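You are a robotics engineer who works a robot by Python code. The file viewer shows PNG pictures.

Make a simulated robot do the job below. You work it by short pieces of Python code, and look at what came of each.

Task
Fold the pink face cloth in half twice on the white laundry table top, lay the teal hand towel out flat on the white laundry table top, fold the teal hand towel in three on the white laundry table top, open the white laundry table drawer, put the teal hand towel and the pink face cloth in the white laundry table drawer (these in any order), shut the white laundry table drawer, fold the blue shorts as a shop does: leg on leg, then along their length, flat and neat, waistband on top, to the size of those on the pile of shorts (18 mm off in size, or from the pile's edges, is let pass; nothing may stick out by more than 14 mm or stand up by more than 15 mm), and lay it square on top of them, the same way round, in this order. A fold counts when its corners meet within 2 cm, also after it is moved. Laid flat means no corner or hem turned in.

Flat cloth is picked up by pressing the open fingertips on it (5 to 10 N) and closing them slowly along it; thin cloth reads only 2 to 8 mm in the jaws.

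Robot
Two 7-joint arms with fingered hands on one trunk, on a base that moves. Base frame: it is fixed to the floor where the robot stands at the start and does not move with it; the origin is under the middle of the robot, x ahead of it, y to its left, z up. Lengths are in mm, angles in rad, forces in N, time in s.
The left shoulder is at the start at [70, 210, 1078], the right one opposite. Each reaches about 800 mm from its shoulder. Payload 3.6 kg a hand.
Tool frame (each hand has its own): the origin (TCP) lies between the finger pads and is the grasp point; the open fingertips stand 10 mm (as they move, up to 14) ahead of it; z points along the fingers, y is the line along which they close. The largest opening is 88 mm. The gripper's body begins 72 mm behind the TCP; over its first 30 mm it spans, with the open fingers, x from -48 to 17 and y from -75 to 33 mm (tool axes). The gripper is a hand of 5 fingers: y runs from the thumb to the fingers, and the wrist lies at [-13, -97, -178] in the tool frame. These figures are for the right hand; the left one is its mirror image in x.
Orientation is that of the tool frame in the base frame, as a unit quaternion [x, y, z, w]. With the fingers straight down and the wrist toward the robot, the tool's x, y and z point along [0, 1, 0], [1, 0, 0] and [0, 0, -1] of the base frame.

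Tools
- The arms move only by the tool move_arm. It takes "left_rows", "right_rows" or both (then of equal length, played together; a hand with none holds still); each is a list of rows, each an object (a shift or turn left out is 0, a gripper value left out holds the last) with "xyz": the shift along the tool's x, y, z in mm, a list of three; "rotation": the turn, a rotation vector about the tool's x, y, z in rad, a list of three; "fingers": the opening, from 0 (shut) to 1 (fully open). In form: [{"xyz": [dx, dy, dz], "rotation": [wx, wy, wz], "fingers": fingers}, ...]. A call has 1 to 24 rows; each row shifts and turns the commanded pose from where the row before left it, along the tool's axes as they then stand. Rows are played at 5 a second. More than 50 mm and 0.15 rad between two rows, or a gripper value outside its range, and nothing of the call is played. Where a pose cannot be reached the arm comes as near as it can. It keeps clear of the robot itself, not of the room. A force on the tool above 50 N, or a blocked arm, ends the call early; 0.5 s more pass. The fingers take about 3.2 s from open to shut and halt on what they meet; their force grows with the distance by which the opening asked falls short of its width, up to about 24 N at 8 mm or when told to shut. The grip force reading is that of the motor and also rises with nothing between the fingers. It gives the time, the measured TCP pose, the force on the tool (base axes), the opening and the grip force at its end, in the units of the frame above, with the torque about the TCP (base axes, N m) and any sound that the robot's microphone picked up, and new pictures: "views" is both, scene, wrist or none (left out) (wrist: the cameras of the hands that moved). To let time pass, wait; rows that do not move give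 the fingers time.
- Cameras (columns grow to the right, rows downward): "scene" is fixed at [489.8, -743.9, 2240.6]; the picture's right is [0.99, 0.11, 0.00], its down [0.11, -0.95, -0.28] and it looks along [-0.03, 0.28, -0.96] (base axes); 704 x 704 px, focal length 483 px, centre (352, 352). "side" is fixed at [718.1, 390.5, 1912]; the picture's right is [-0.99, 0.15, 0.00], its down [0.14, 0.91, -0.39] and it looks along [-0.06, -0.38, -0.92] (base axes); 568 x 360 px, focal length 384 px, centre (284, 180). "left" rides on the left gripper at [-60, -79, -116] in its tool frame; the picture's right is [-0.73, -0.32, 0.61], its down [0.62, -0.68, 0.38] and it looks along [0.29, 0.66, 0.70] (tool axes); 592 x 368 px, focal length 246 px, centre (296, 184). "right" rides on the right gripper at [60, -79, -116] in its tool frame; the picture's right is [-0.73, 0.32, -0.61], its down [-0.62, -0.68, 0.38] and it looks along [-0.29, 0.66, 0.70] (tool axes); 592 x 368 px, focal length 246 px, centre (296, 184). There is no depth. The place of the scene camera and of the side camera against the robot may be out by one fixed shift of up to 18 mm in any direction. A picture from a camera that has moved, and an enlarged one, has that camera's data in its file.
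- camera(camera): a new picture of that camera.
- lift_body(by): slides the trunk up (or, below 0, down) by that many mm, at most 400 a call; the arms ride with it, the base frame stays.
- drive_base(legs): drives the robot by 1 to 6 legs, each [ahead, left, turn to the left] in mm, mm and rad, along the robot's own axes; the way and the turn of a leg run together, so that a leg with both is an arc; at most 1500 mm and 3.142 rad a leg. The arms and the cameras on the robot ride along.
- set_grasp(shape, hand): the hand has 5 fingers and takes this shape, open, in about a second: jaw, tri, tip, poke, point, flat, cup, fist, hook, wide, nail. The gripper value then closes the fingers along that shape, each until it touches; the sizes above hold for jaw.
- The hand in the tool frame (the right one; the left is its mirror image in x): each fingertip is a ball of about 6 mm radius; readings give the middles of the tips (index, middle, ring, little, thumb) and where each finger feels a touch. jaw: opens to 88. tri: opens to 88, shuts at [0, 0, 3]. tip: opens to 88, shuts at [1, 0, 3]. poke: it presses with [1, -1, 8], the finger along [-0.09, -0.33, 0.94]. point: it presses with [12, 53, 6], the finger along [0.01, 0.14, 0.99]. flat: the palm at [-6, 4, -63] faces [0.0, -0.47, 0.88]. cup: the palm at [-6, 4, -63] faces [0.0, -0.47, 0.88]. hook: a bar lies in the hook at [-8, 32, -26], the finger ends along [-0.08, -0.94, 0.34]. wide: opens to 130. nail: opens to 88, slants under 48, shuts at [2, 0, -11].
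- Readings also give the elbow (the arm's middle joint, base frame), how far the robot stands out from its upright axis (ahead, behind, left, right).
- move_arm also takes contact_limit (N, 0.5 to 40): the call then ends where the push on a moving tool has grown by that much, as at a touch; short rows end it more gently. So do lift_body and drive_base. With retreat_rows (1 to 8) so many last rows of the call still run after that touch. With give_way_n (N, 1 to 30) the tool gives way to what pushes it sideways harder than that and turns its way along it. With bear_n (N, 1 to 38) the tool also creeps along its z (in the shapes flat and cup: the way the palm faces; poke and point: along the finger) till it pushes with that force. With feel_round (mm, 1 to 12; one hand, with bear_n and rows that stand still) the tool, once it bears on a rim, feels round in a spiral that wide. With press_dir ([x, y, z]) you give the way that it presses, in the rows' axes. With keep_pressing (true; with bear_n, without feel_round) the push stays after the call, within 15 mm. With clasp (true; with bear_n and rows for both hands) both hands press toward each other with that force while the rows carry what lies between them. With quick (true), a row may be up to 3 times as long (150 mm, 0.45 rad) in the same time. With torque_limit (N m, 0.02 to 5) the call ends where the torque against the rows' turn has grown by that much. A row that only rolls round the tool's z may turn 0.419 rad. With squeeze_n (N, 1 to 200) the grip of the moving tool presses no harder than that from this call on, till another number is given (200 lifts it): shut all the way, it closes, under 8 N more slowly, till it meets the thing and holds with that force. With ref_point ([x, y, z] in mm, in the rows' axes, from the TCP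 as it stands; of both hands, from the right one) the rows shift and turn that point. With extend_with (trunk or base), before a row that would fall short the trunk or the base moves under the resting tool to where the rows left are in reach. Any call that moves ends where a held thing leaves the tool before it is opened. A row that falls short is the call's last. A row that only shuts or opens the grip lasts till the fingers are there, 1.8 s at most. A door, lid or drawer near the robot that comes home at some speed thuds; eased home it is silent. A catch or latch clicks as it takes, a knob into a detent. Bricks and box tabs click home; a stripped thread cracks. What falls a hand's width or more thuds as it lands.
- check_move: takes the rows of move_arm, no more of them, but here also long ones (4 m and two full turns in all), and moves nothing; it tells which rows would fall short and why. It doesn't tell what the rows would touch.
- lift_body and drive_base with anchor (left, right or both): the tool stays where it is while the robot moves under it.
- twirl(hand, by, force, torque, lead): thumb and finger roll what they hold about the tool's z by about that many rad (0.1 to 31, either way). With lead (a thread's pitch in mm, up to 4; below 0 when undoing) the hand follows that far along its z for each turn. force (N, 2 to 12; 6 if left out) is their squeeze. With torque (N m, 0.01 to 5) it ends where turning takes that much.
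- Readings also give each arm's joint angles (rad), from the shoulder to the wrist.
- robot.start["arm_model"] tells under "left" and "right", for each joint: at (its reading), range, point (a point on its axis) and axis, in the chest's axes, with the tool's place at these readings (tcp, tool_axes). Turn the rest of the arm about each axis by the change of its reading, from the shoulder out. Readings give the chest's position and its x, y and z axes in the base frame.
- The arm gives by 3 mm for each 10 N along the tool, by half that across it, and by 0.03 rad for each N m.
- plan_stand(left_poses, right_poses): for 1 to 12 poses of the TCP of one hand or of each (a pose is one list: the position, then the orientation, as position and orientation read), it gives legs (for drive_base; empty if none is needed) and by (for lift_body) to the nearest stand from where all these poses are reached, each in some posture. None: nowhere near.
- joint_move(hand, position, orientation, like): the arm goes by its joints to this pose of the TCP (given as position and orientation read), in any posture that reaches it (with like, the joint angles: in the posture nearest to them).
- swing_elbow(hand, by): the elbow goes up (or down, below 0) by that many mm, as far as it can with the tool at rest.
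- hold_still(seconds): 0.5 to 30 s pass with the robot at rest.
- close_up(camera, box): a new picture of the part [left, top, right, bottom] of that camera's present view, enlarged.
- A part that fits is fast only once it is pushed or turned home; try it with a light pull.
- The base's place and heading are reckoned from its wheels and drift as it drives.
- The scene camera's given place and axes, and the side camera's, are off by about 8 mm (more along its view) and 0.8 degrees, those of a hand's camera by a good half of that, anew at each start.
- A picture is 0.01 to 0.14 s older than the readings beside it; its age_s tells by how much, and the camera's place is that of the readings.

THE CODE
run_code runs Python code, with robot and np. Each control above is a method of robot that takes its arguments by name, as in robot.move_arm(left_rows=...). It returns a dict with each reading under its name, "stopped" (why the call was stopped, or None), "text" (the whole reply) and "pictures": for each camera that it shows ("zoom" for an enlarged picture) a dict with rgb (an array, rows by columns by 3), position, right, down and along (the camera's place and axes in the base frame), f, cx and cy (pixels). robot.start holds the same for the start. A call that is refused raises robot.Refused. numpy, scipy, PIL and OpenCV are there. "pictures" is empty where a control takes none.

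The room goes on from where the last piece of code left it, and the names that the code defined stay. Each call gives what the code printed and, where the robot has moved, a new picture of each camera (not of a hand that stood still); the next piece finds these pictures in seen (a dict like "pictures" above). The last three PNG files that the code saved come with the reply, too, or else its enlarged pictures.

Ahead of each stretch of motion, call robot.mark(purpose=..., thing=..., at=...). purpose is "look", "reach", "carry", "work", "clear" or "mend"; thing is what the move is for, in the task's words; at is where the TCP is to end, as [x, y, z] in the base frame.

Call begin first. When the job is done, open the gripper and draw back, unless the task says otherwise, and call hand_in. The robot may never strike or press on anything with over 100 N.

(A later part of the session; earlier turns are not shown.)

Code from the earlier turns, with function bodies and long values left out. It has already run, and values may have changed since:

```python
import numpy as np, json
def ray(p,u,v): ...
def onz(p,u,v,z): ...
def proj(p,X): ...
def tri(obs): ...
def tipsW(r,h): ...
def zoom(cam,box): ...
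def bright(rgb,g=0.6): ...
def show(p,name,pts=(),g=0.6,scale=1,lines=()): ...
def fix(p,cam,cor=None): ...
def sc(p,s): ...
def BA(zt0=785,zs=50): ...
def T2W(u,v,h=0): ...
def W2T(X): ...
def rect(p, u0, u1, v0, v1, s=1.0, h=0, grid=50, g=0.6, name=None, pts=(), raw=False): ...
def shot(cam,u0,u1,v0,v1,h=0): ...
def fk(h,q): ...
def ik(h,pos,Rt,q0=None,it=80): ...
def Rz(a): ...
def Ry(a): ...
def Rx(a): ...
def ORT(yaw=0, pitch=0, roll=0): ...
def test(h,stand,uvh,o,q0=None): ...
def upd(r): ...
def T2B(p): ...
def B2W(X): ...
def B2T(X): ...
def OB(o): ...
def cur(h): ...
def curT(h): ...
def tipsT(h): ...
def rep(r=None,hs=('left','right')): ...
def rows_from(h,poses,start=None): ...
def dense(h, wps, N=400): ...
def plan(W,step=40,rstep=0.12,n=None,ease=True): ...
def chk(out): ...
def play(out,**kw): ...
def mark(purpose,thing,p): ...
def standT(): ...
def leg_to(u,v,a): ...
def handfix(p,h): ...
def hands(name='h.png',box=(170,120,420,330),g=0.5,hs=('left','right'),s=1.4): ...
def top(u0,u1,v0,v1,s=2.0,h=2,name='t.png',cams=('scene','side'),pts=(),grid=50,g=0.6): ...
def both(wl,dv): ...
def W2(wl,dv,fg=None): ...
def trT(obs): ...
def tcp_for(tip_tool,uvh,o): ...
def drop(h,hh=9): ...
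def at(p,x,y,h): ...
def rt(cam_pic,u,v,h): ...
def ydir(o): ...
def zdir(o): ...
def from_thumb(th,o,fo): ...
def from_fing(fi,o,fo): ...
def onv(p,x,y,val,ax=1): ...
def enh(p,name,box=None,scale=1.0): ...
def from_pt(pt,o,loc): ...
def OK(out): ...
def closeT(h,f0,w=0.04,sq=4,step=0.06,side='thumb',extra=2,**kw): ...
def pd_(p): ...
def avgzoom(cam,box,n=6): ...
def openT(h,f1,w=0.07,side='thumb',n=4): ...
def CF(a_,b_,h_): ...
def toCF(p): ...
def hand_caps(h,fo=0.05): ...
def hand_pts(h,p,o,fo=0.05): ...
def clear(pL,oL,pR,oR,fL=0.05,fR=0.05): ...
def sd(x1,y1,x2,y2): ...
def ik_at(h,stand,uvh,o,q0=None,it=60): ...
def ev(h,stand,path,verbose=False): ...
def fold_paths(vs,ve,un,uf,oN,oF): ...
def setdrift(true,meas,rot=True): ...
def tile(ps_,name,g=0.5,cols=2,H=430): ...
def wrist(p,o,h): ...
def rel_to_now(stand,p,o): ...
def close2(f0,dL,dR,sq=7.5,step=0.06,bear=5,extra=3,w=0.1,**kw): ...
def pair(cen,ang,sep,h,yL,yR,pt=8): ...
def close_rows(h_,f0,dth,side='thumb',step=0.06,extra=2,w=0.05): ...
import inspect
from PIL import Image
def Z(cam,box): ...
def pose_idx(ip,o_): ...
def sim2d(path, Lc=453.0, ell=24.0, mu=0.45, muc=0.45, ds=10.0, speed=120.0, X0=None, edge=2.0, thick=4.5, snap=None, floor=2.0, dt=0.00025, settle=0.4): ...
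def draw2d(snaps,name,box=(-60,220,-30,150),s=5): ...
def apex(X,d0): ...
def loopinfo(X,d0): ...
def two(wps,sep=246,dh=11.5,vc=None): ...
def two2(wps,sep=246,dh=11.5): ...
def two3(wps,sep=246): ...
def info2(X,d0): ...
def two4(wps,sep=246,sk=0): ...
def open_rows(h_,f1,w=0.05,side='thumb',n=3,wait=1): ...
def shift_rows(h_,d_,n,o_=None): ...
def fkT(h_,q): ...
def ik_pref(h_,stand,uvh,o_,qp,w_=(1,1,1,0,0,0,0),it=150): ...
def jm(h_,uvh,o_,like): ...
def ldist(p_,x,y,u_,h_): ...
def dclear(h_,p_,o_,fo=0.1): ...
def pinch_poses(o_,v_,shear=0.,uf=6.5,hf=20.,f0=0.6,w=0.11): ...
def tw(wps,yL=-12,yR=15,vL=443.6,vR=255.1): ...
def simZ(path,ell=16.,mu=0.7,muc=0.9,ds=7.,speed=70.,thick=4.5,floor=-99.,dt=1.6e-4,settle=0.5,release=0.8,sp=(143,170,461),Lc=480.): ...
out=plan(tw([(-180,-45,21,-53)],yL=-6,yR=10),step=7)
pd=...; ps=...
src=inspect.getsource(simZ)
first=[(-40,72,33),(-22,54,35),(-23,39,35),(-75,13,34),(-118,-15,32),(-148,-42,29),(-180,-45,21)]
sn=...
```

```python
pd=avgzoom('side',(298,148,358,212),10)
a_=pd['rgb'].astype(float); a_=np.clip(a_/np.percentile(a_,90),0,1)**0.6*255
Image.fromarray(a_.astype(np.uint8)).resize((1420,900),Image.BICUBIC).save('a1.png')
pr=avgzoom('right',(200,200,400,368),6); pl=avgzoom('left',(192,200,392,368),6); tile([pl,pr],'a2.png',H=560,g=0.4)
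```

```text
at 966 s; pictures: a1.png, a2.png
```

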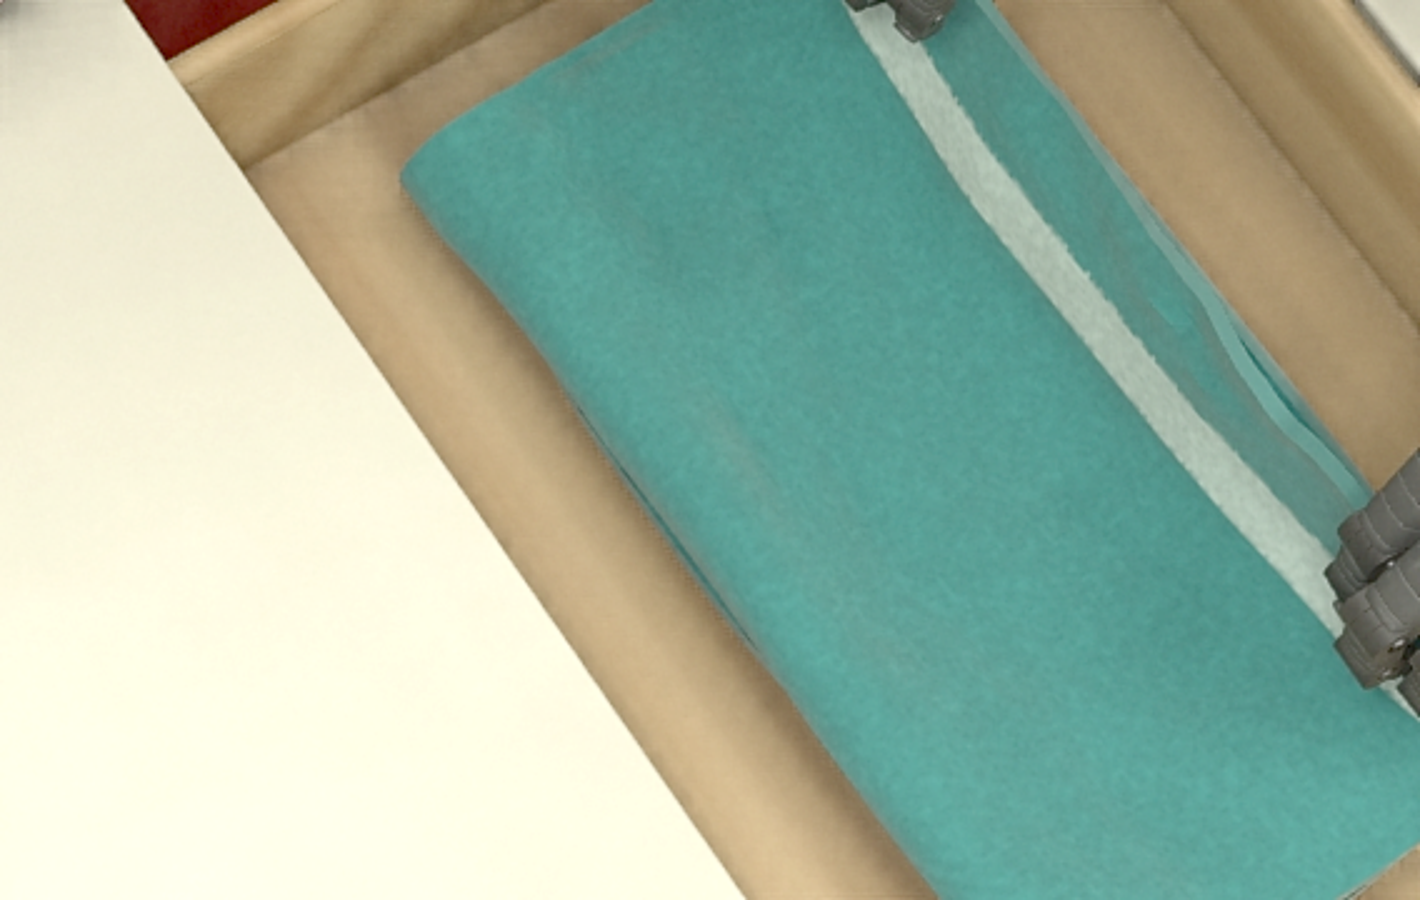

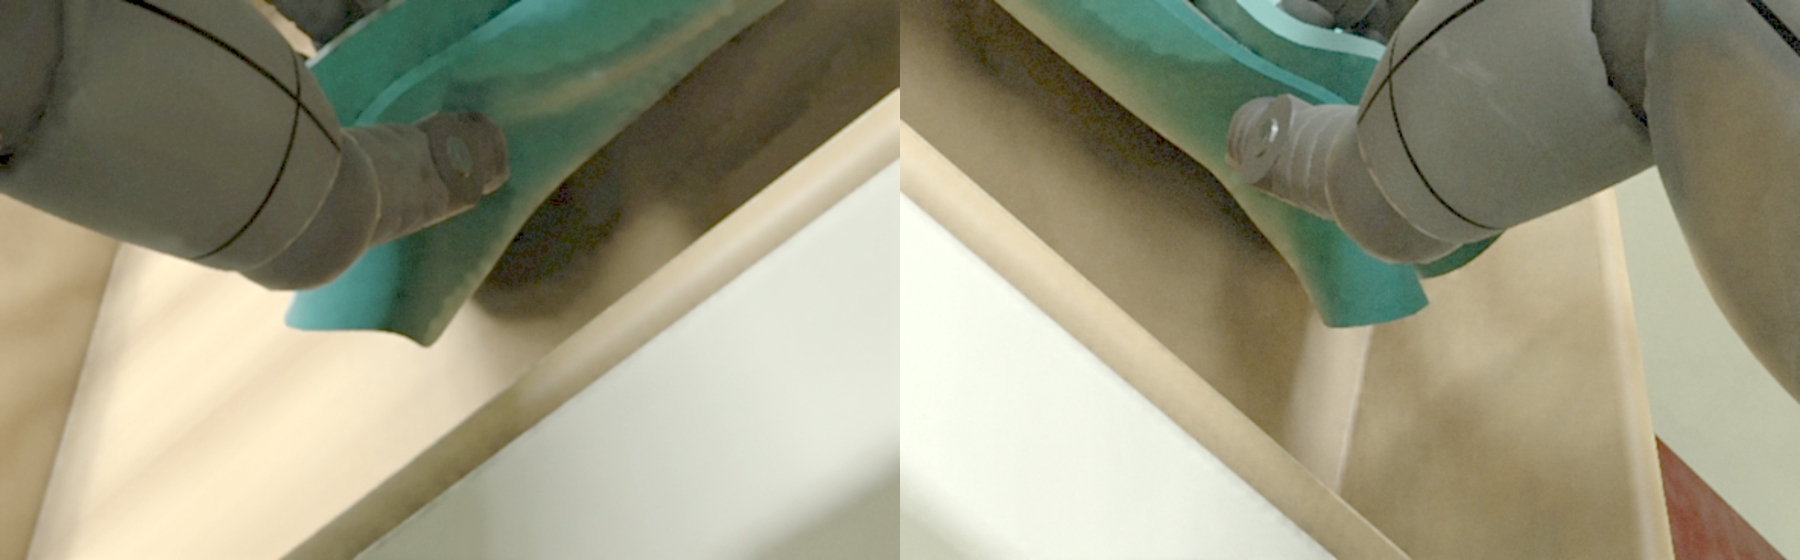

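```python
cand={'first':first,
 'drag':[(-25,60,35),(-22,38,35),(-80,34,35),(-125,0,33),(-160,-32,27),(-182,-45,21)],
 'drag+pitch':[(-28,62,58),(-26,38,58),(-80,34,58),(-120,5,48),(-158,-28,30),(-182,-45,21)],
 'low drag+pitch':[(-28,62,58),(-26,38,58),(-45,28,58),(-95,22,55),(-130,0,45),(-160,-28,30),(-182,-45,21)]}
for nm,pk in cand.items():
    for ell in (16,20):
        sn,txt=simZ(pk,mu=0.35,muc=0.9,ell=ell,sp=(139,166,461)); print(nm,ell,txt)
    if nm=='drag+pitch': draw2d(sn,'a1.png',box=(-240,20,-105,80),s=4.5)
for p_ in cand['drag+pitch']: print(p_,dclear('right',(p_[0],205,p_[1]),(10,p_[2],0)))
```

```text
first 16 hem -72 s320 -62 far -61 | top -219 s160 -211 front -218  m2 9 m1 -8
first 20 hem -71 s320 -63 far -61 | top -218 s160 -210 front -216  m2 8 m1 -8
drag 16 hem -74 s320 -64 far -63 | top -221 s160 -213 front -220  m2 9 m1 -8
drag 20 hem -72 s320 -64 far -63 | top -219 s160 -212 front -217  m2 8 m1 -8
drag+pitch 16 hem -73 s320 -64 far -62 | top -220 s160 -212 front -219  m2 9 m1 -8
drag+pitch 20 hem -72 s320 -64 far -63 | top -220 s160 -212 front -218  m2 8 m1 -8
low drag+pitch 16 hem -73 s320 -64 far -62 | top -221 s160 -213 front -219  m2 9 m1 -8
low drag+pitch 20 hem -72 s320 -64 far -63 | top -219 s160 -212 front -218  m2 8 m1 -8
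(-28, 62, 58) {'front': 55, 'right': 61, 'left': 355, 'floor': 126, 'table': 51}
(-26, 38, 58) {'front': 31, 'right': 37, 'left': 350, 'floor': 102, 'table': 32}
(-80, 34, 58) {'front': 30, 'right': 41, 'left': 349, 'floor': 104, 'table': 74}
(-120, 5, 48) {'front': 34, 'right': 52, 'left': 350, 'floor': 86, 'table': 104}
(-158, -28, 30) {'front': 30, 'right': 28, 'left': 352, 'floor': 55, 'table': 132}
(-182, -45, 21) {'front': 12, 'right': 24, 'left': 352, 'floor': 39, 'table': 147}
at 966 s; pictures: a1.png
```

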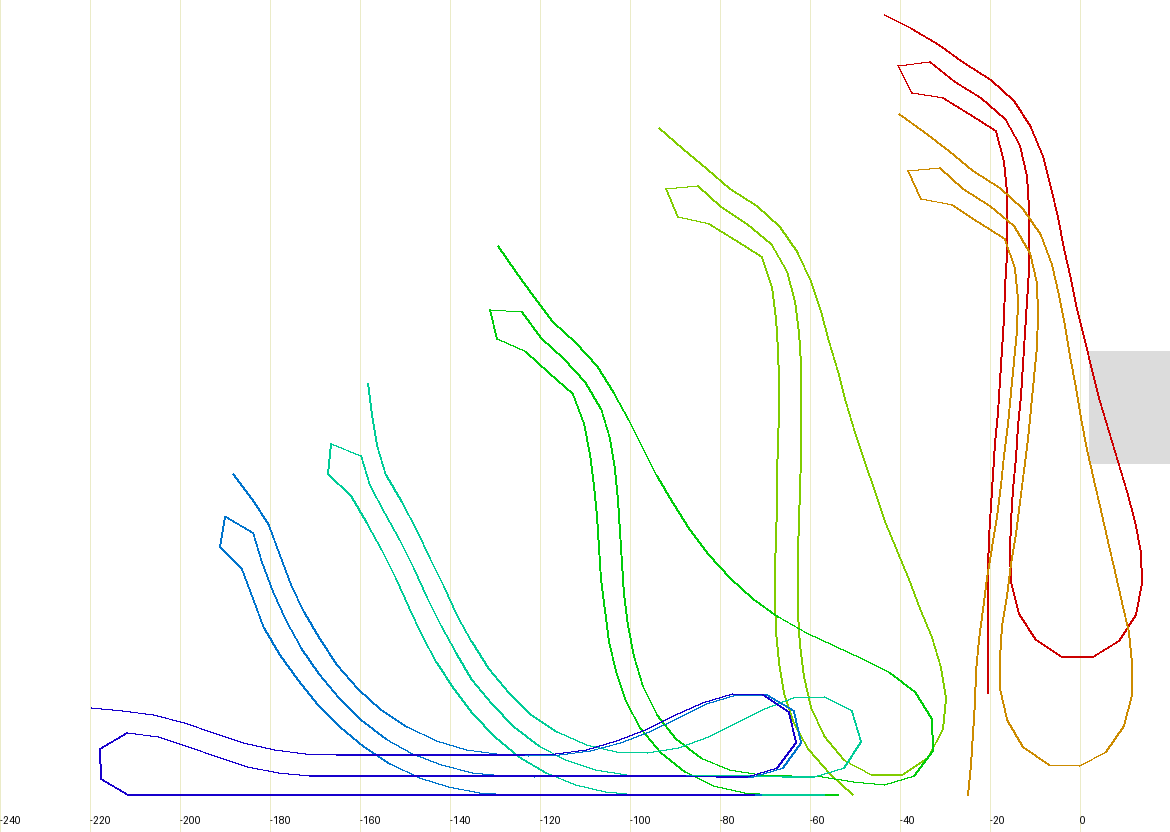

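```python
wp1=[(-145,-5,33,-52),(-90,45,48,-51),(-50,62,56,-50),(-32,56,60,-50)]
wp2=[(-31,40,60,-50),(-50,31,60,-50),(-88,25,59,-50),(-120,3,52,-50)]
for p_ in wp1+wp2: print(p_,dclear('right',(p_[0],255+p_[3],p_[1]),(12,p_[2],0))['front'],dclear('left',(p_[0],443+p_[3],p_[1]),(-8,p_[2],0))['front'])
out=plan(tw(wp1,yL=-8,yR=12),step=20)
if OK(out):
    mark('mend','teal hand towel',(-32,394,56))
    r=play(out); rep(r)
    ps=avgzoom('scene',(360,290,410,340),3); pd=avgzoom('side',(325,200,365,240),3)
    show(ps,'a1.png',scale=1.2,g=0.5); show(pd,'a2.png',scale=2,g=0.5)
```

```text
(-145, -5, 33, -52) 53 52
(-90, 45, 48, -51) 74 74
(-50, 62, 56, -50) 62 62
(-32, 56, 60, -50) 41 41
(-31, 40, 60, -50) 25 25
(-50, 31, 60, -50) 16 16
(-88, 25, 59, -50) 19 20
(-120, 3, 52, -50) 22 22
13 rows: every row is in reach
left fingertips at the last pose, as now bent (base frame): [[489.0, 36.0, 842.0], [487.0, 50.0, 842.0], [479.0, 61.0, 840.0], [467.0, 71.0, 847.0], [479.0, 36.0, 826.0]]
right fingertips at the last pose, as now bent (base frame): [[559.0, -131.0, 841.0], [568.0, -141.0, 842.0], [571.0, -155.0, 839.0], [572.0, -170.0, 846.0], [553.0, -139.0, 826.0]]
left T [-31.6 394.7  55. ] o [-7.7 59.6 -0.3] F [1.5, -0.3, 0.6] w 11.1 g 7.7 q [ 0.43  0.29 -0.83  1.18  1.44  0.59 -0.88]
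right T [-31.2 204.8  55. ] o [11.7 59.8  0.1] F [0.0, 0.6, -1.5] w 9.6 g 7.4 q [ 0.9   0.44 -1.73  1.16 -1.15 -1.    2.46]
t 969.6 chest z 1205.2
at 970 s; pictures: scene, right, left, side, a1.png, a2.png
```

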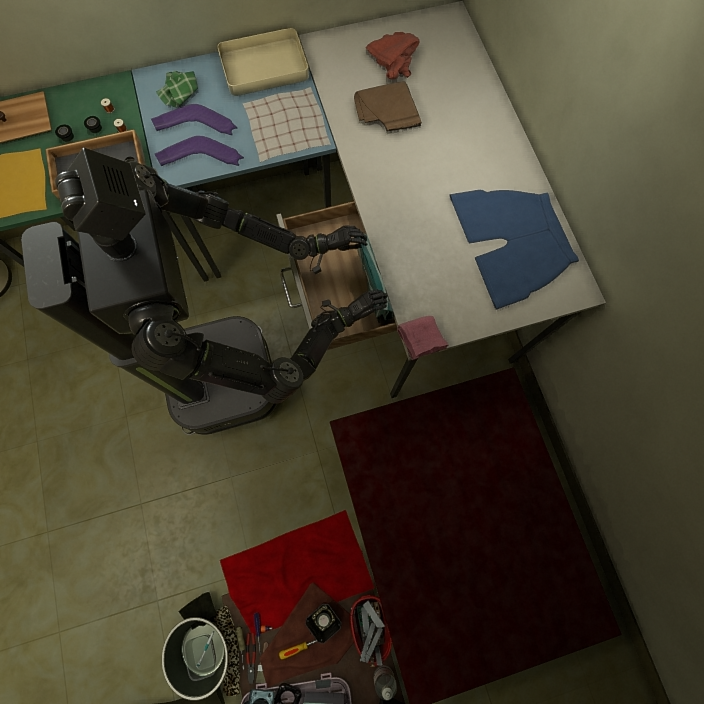

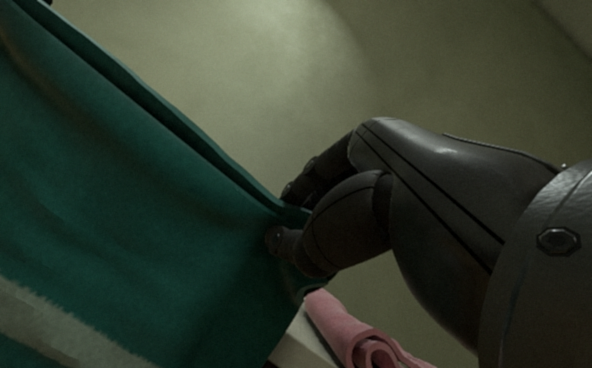

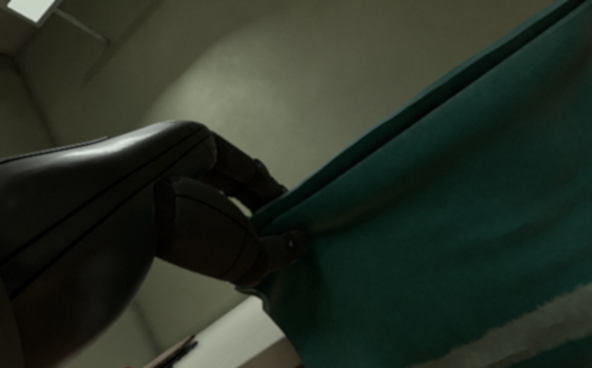

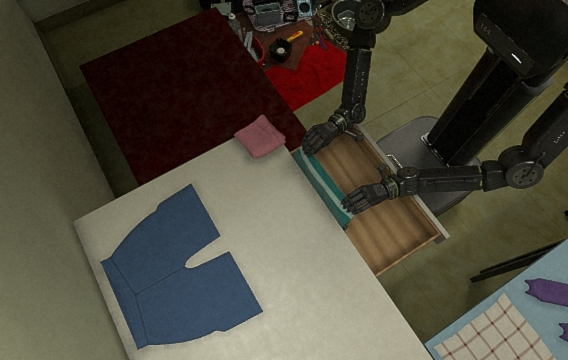

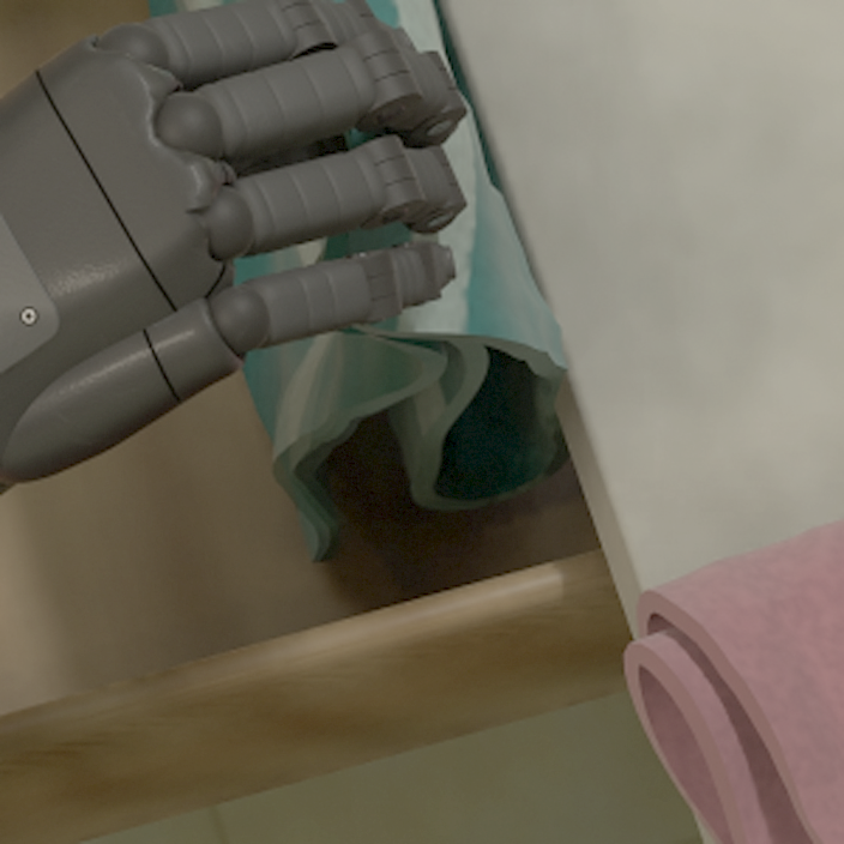

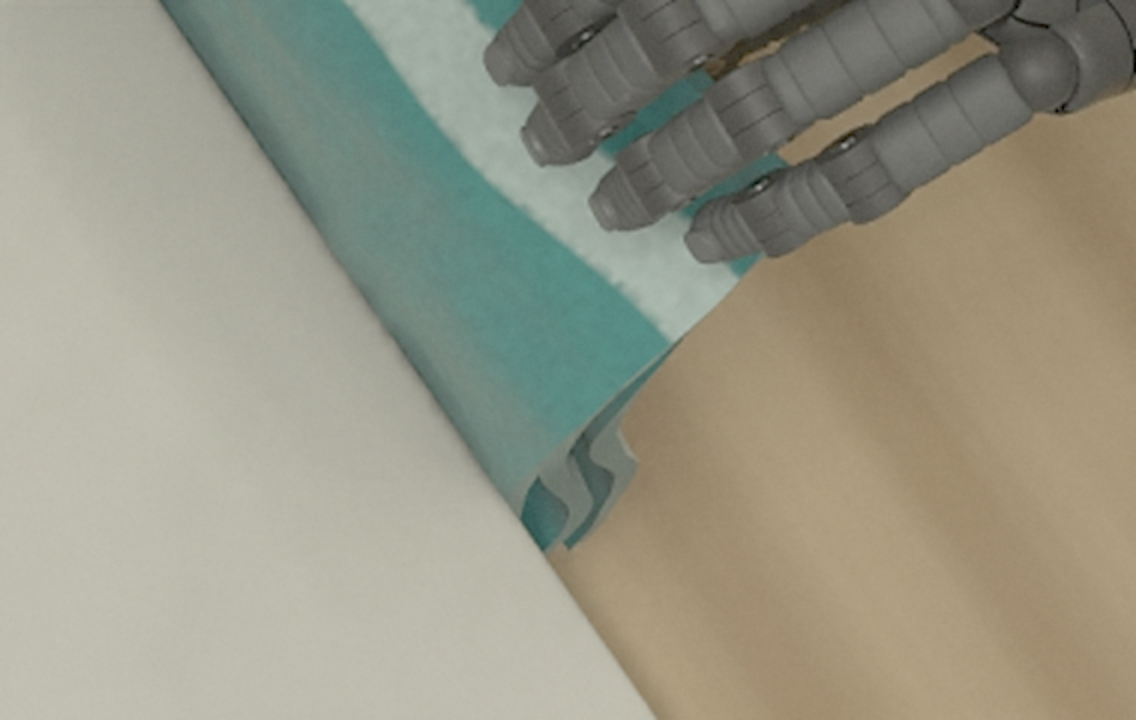

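```python
out=plan(tw([(-33,42,60,-50),(-55,36,60,-50),(-80,33,60,-50)],yL=-8,yR=12),step=10)
if OK(out):
    mark('mend','teal hand towel',(-80,394,33))
    r=play(out); rep(r)
    ps=avgzoom('scene',(348,295,398,345),3); pd=avgzoom('side',(330,197,375,237),3)
    show(ps,'a1.png',scale=1.2,g=0.5); show(pd,'a2.png',scale=2,g=0.5)
    pl=Z('left',(150,150,592,368)); pr=Z('right',(0,150,442,368)); tile([pl,pr],'a3.png',H=500)
```

```text
9 rows: every row is in reach
left fingertips at the last pose, as now bent (base frame): [[447.0, 16.0, 820.0], [444.0, 30.0, 821.0], [435.0, 41.0, 817.0], [423.0, 51.0, 825.0], [435.0, 16.0, 806.0]]
right fingertips at the last pose, as now bent (base frame): [[516.0, -147.0, 820.0], [525.0, -159.0, 820.0], [527.0, -173.0, 817.0], [528.0, -188.0, 823.0], [509.0, -157.0, 806.0]]
left T [-80.  393.4  32.9] o [-7.5 60.  -0.5] F [1.7, 0.9, 0.0] w 11.1 g 8.3 q [ 0.3   0.33 -0.84  1.28  1.4   0.66 -0.89]
right T [-78.3 204.5  33.6] o [12.4 60.1 -0.4] F [1.6, 0.3, -1.6] w 9.6 g 7.0 q [ 0.83  0.49 -1.77  1.27 -1.18 -1.1   2.42]
t 972.3 chest z 1204.7
at 972 s; pictures: scene, right, left, side, a1.png, a2.png, a3.png
```

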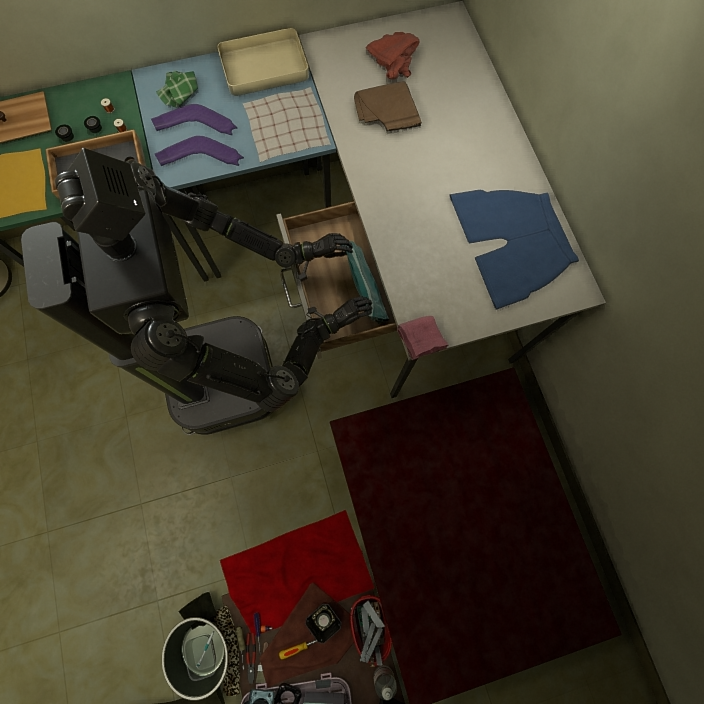

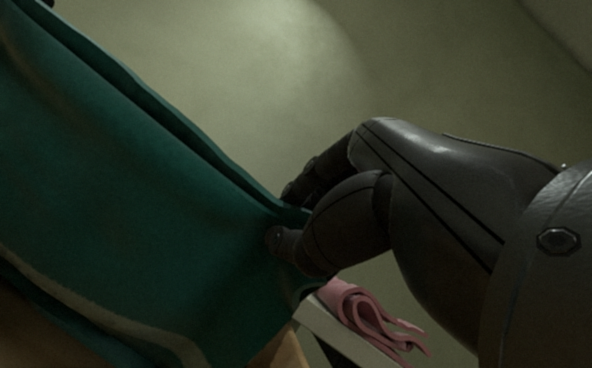

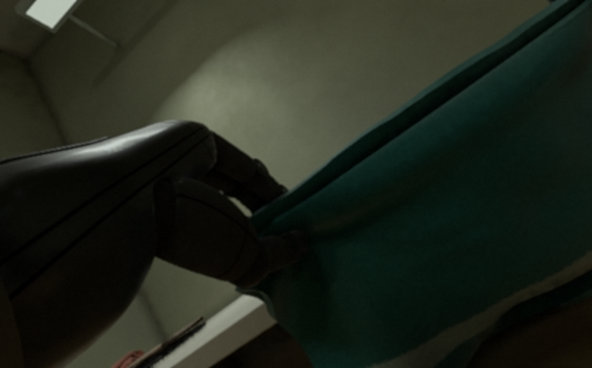

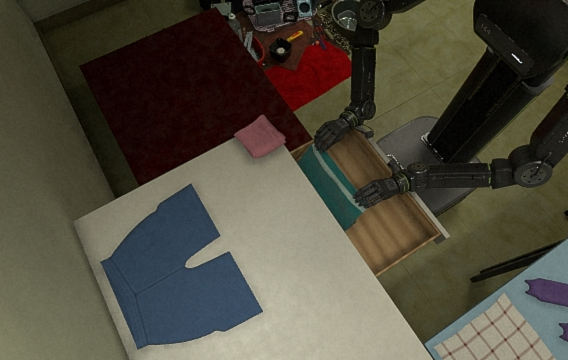

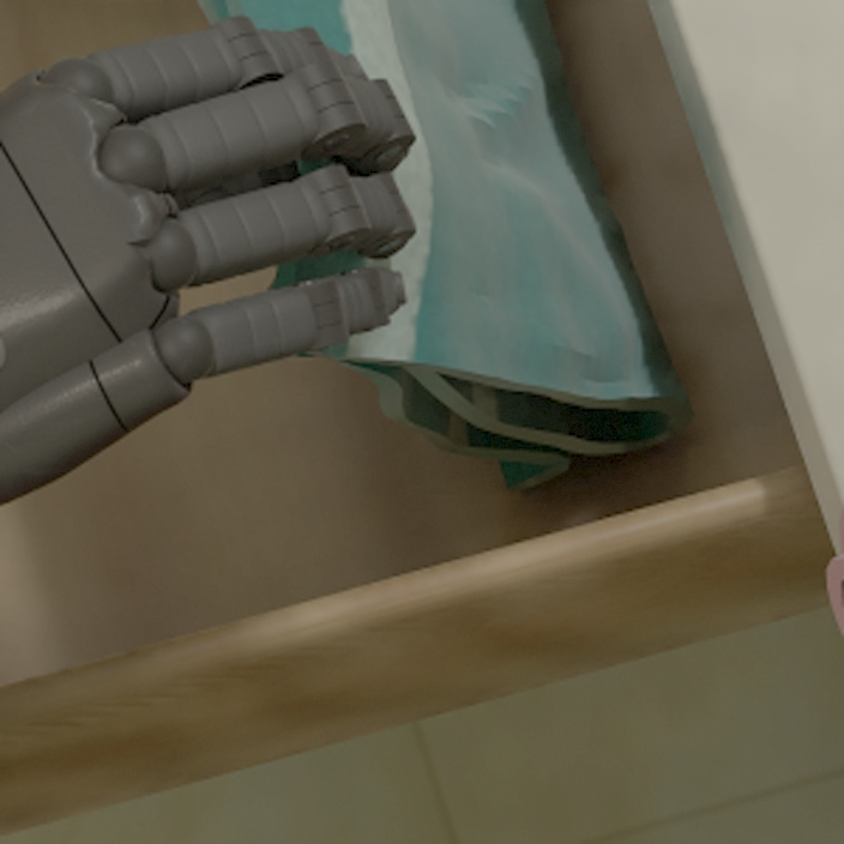

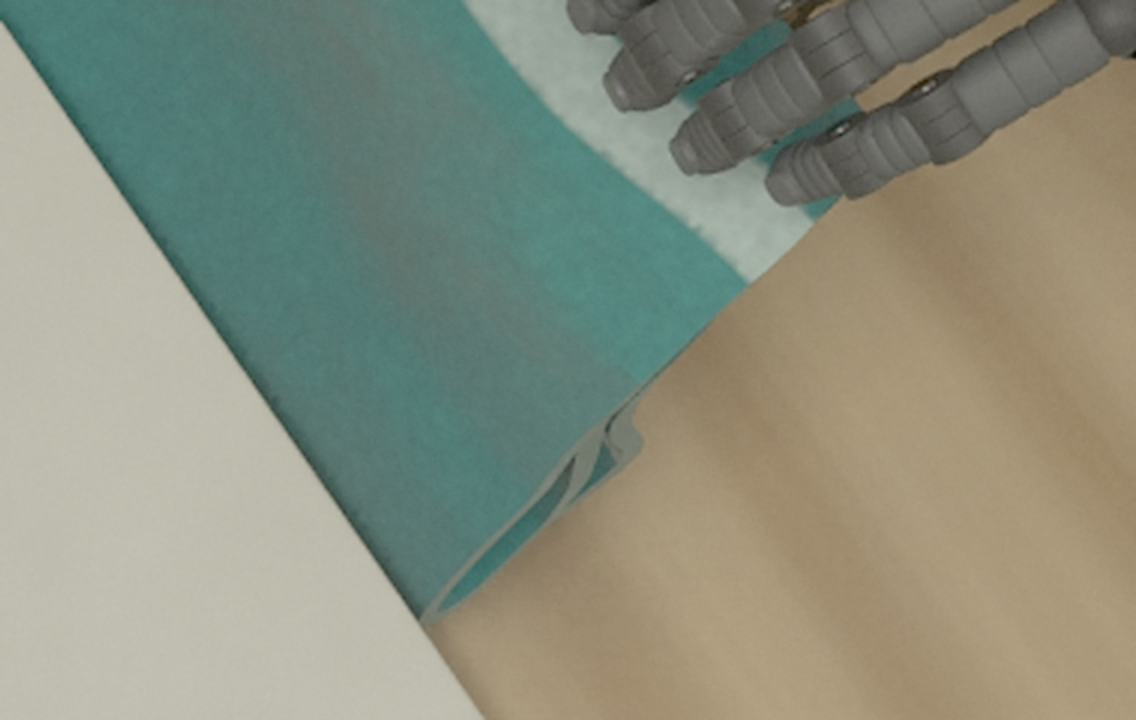

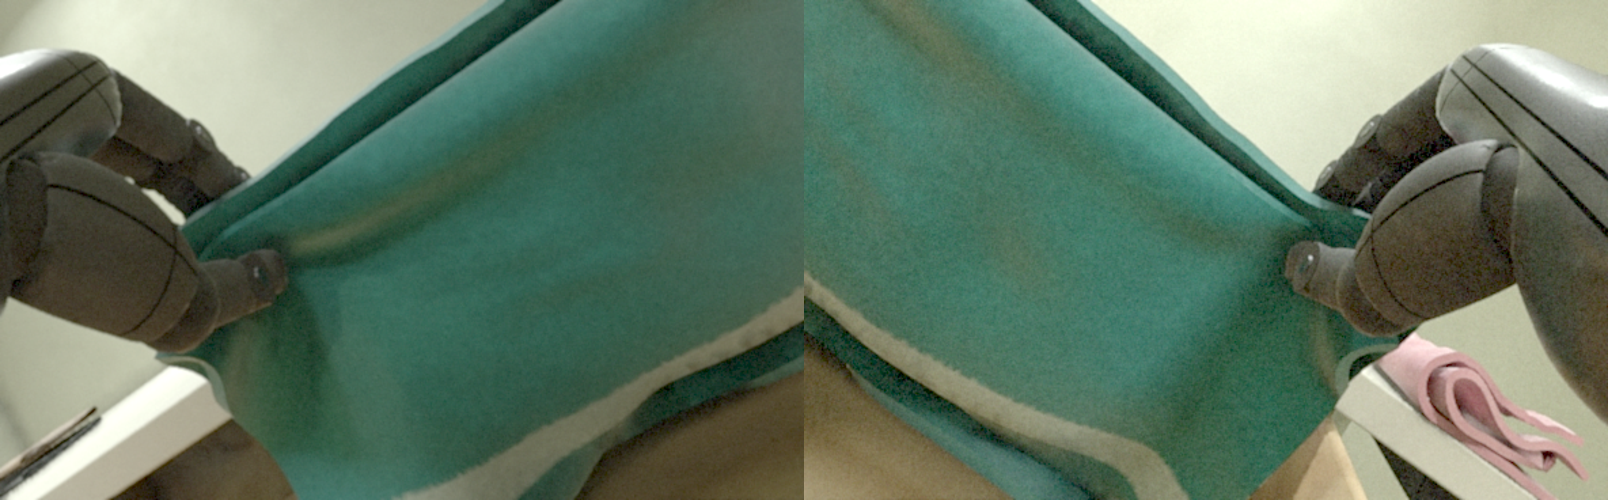

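```python
out=plan(tw([(-78,62,60,-50),(-58,76,58,-50),(-33,73,56,-50)],yL=-8,yR=12),step=14)
if OK(out):
    mark('mend','teal hand towel',(-33,394,73))
    r=play(out); rep(r); robot.hold_still(seconds=0.6)
    ps=avgzoom('scene',(360,290,410,340),3); pd=avgzoom('side',(325,200,365,240),3)
    show(ps,'a1.png',scale=1.2,g=0.5); show(pd,'a2.png',scale=2,g=0.5)
    pl=Z('left',(150,150,592,368)); pr=Z('right',(0,150,442,368)); tile([pl,pr],'a3.png',H=500)
```

```text
8 rows: every row is in reach
left fingertips at the last pose, as now bent (base frame): [[490.0, 34.0, 860.0], [488.0, 48.0, 860.0], [478.0, 59.0, 858.0], [467.0, 70.0, 865.0], [478.0, 34.0, 846.0]]
right fingertips at the last pose, as now bent (base frame): [[559.0, -128.0, 859.0], [568.0, -140.0, 859.0], [570.0, -155.0, 856.0], [571.0, -170.0, 863.0], [551.0, -138.0, 845.0]]
left T [-32.6 393.5  73. ] o [-8.2 56.3  0.4] F [0.8, 1.5, 0.4] w 11.1 g 7.5 q [ 0.38  0.29 -0.72  1.31  1.65  0.48 -1.17]
right T [-32.6 205.2  72.3] o [11.8 56.   0.5] F [0.5, -1.4, -1.6] w 9.6 g 7.6 q [ 0.93  0.51 -1.69  1.3  -1.04 -0.92  2.33]
t 974.5 chest z 1204.9
at 976 s; pictures: scene, right, left, side, a1.png, a2.png, a3.png
```

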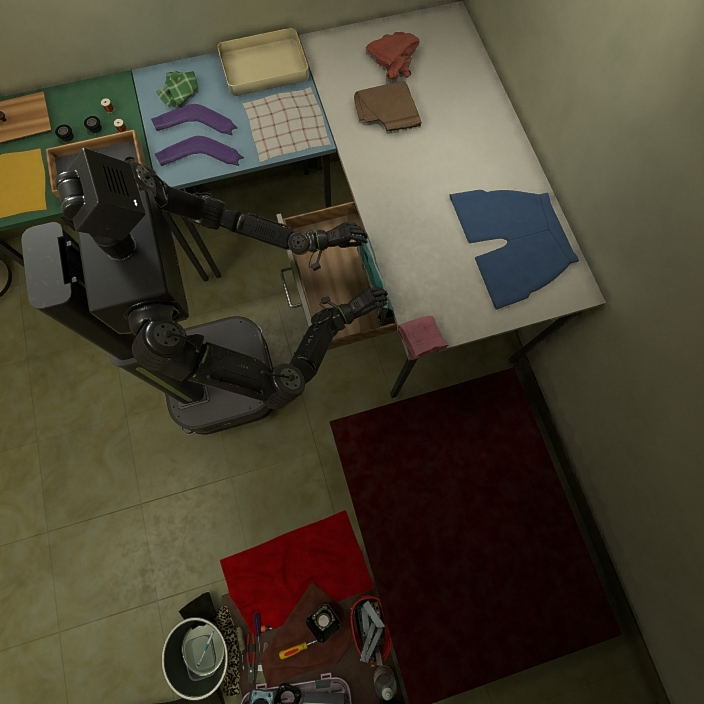

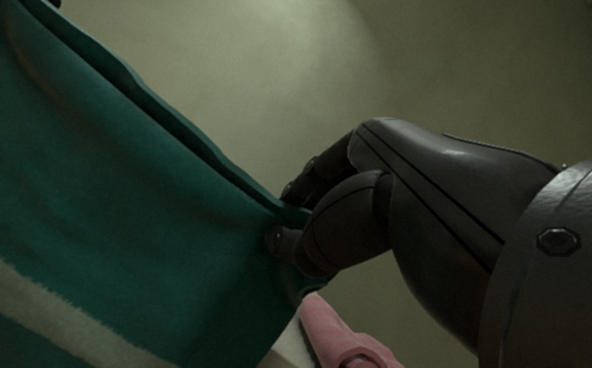

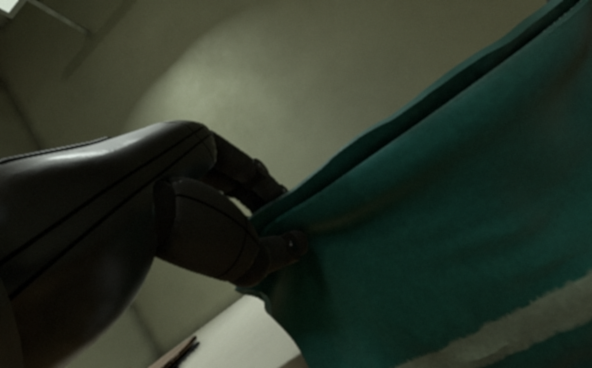

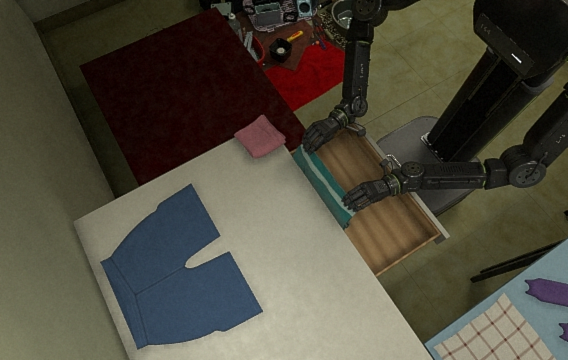

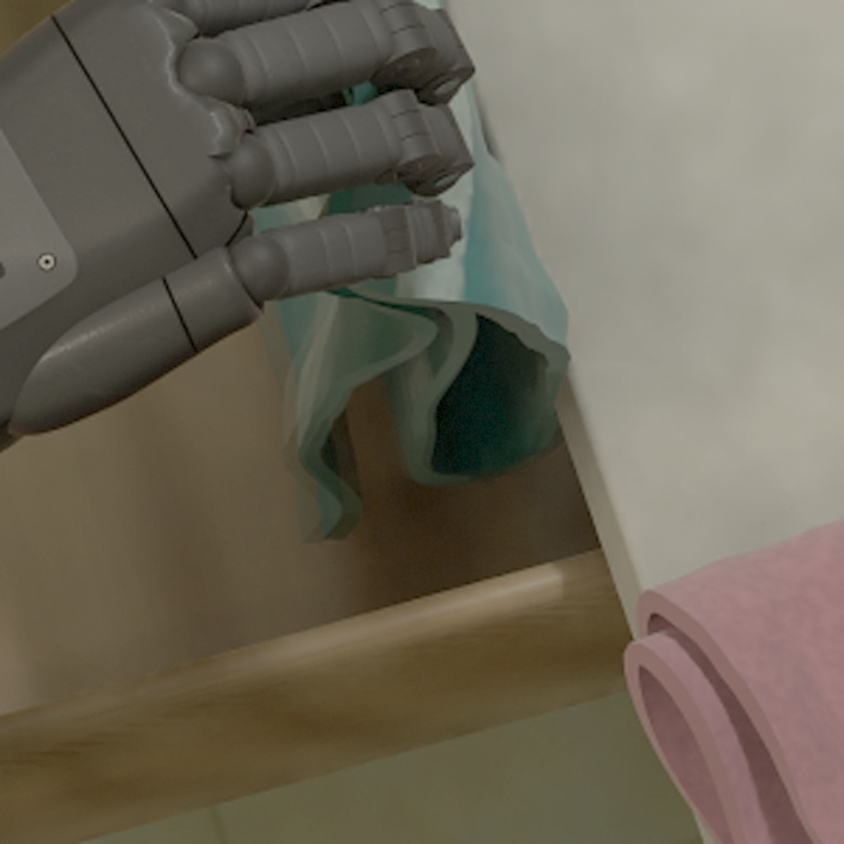

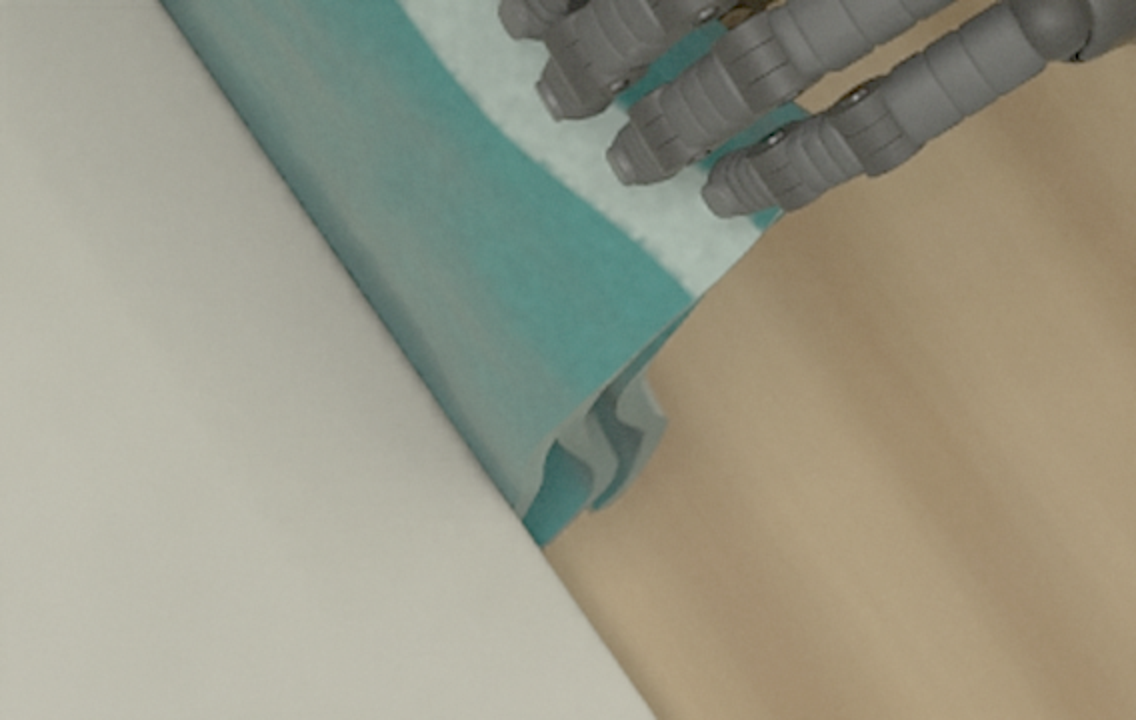

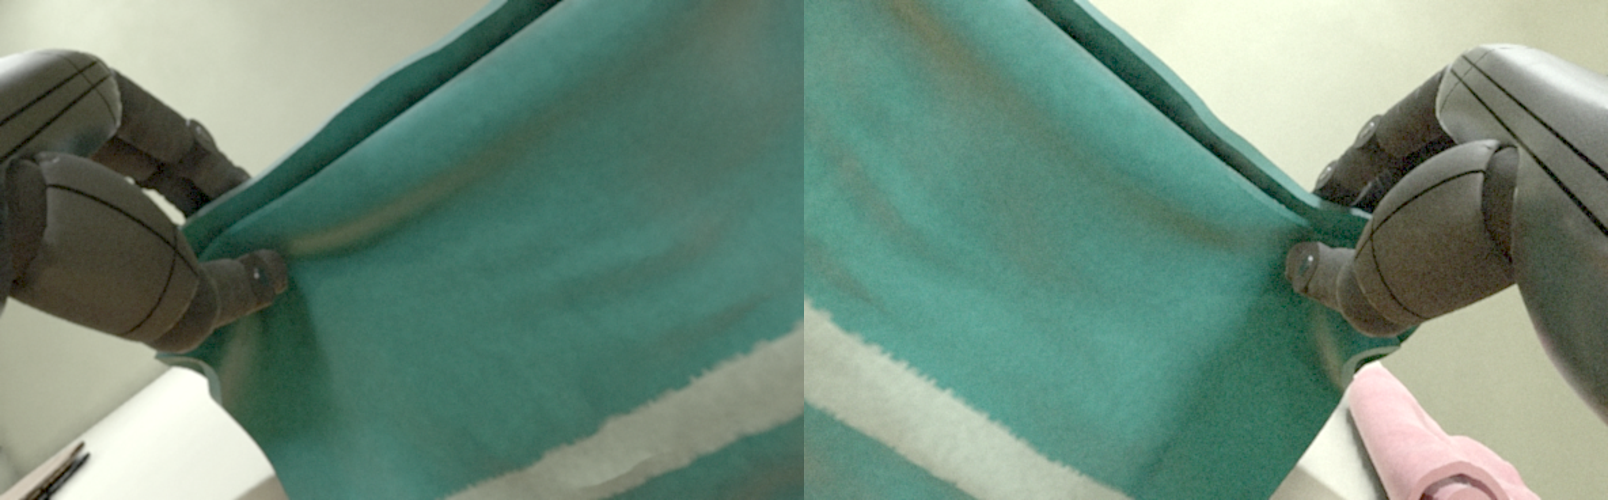

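```python
robot.hold_still(seconds=2.0)
ps=avgzoom('scene',(368,305,398,335),4); show(ps,'a1.png',scale=1.2,g=0.45)
p5=avgzoom('scene',(350,235,400,325),3); show(p5,'a2.png',scale=1.4,g=0.45)
pl=Z('left',(250,250,592,368)); pr=Z('right',(0,250,342,368)); tile([pl,pr],'a3.png',H=500)
```

```text
at 978 s; pictures: scene, side, a1.png, a2.png, a3.png
```

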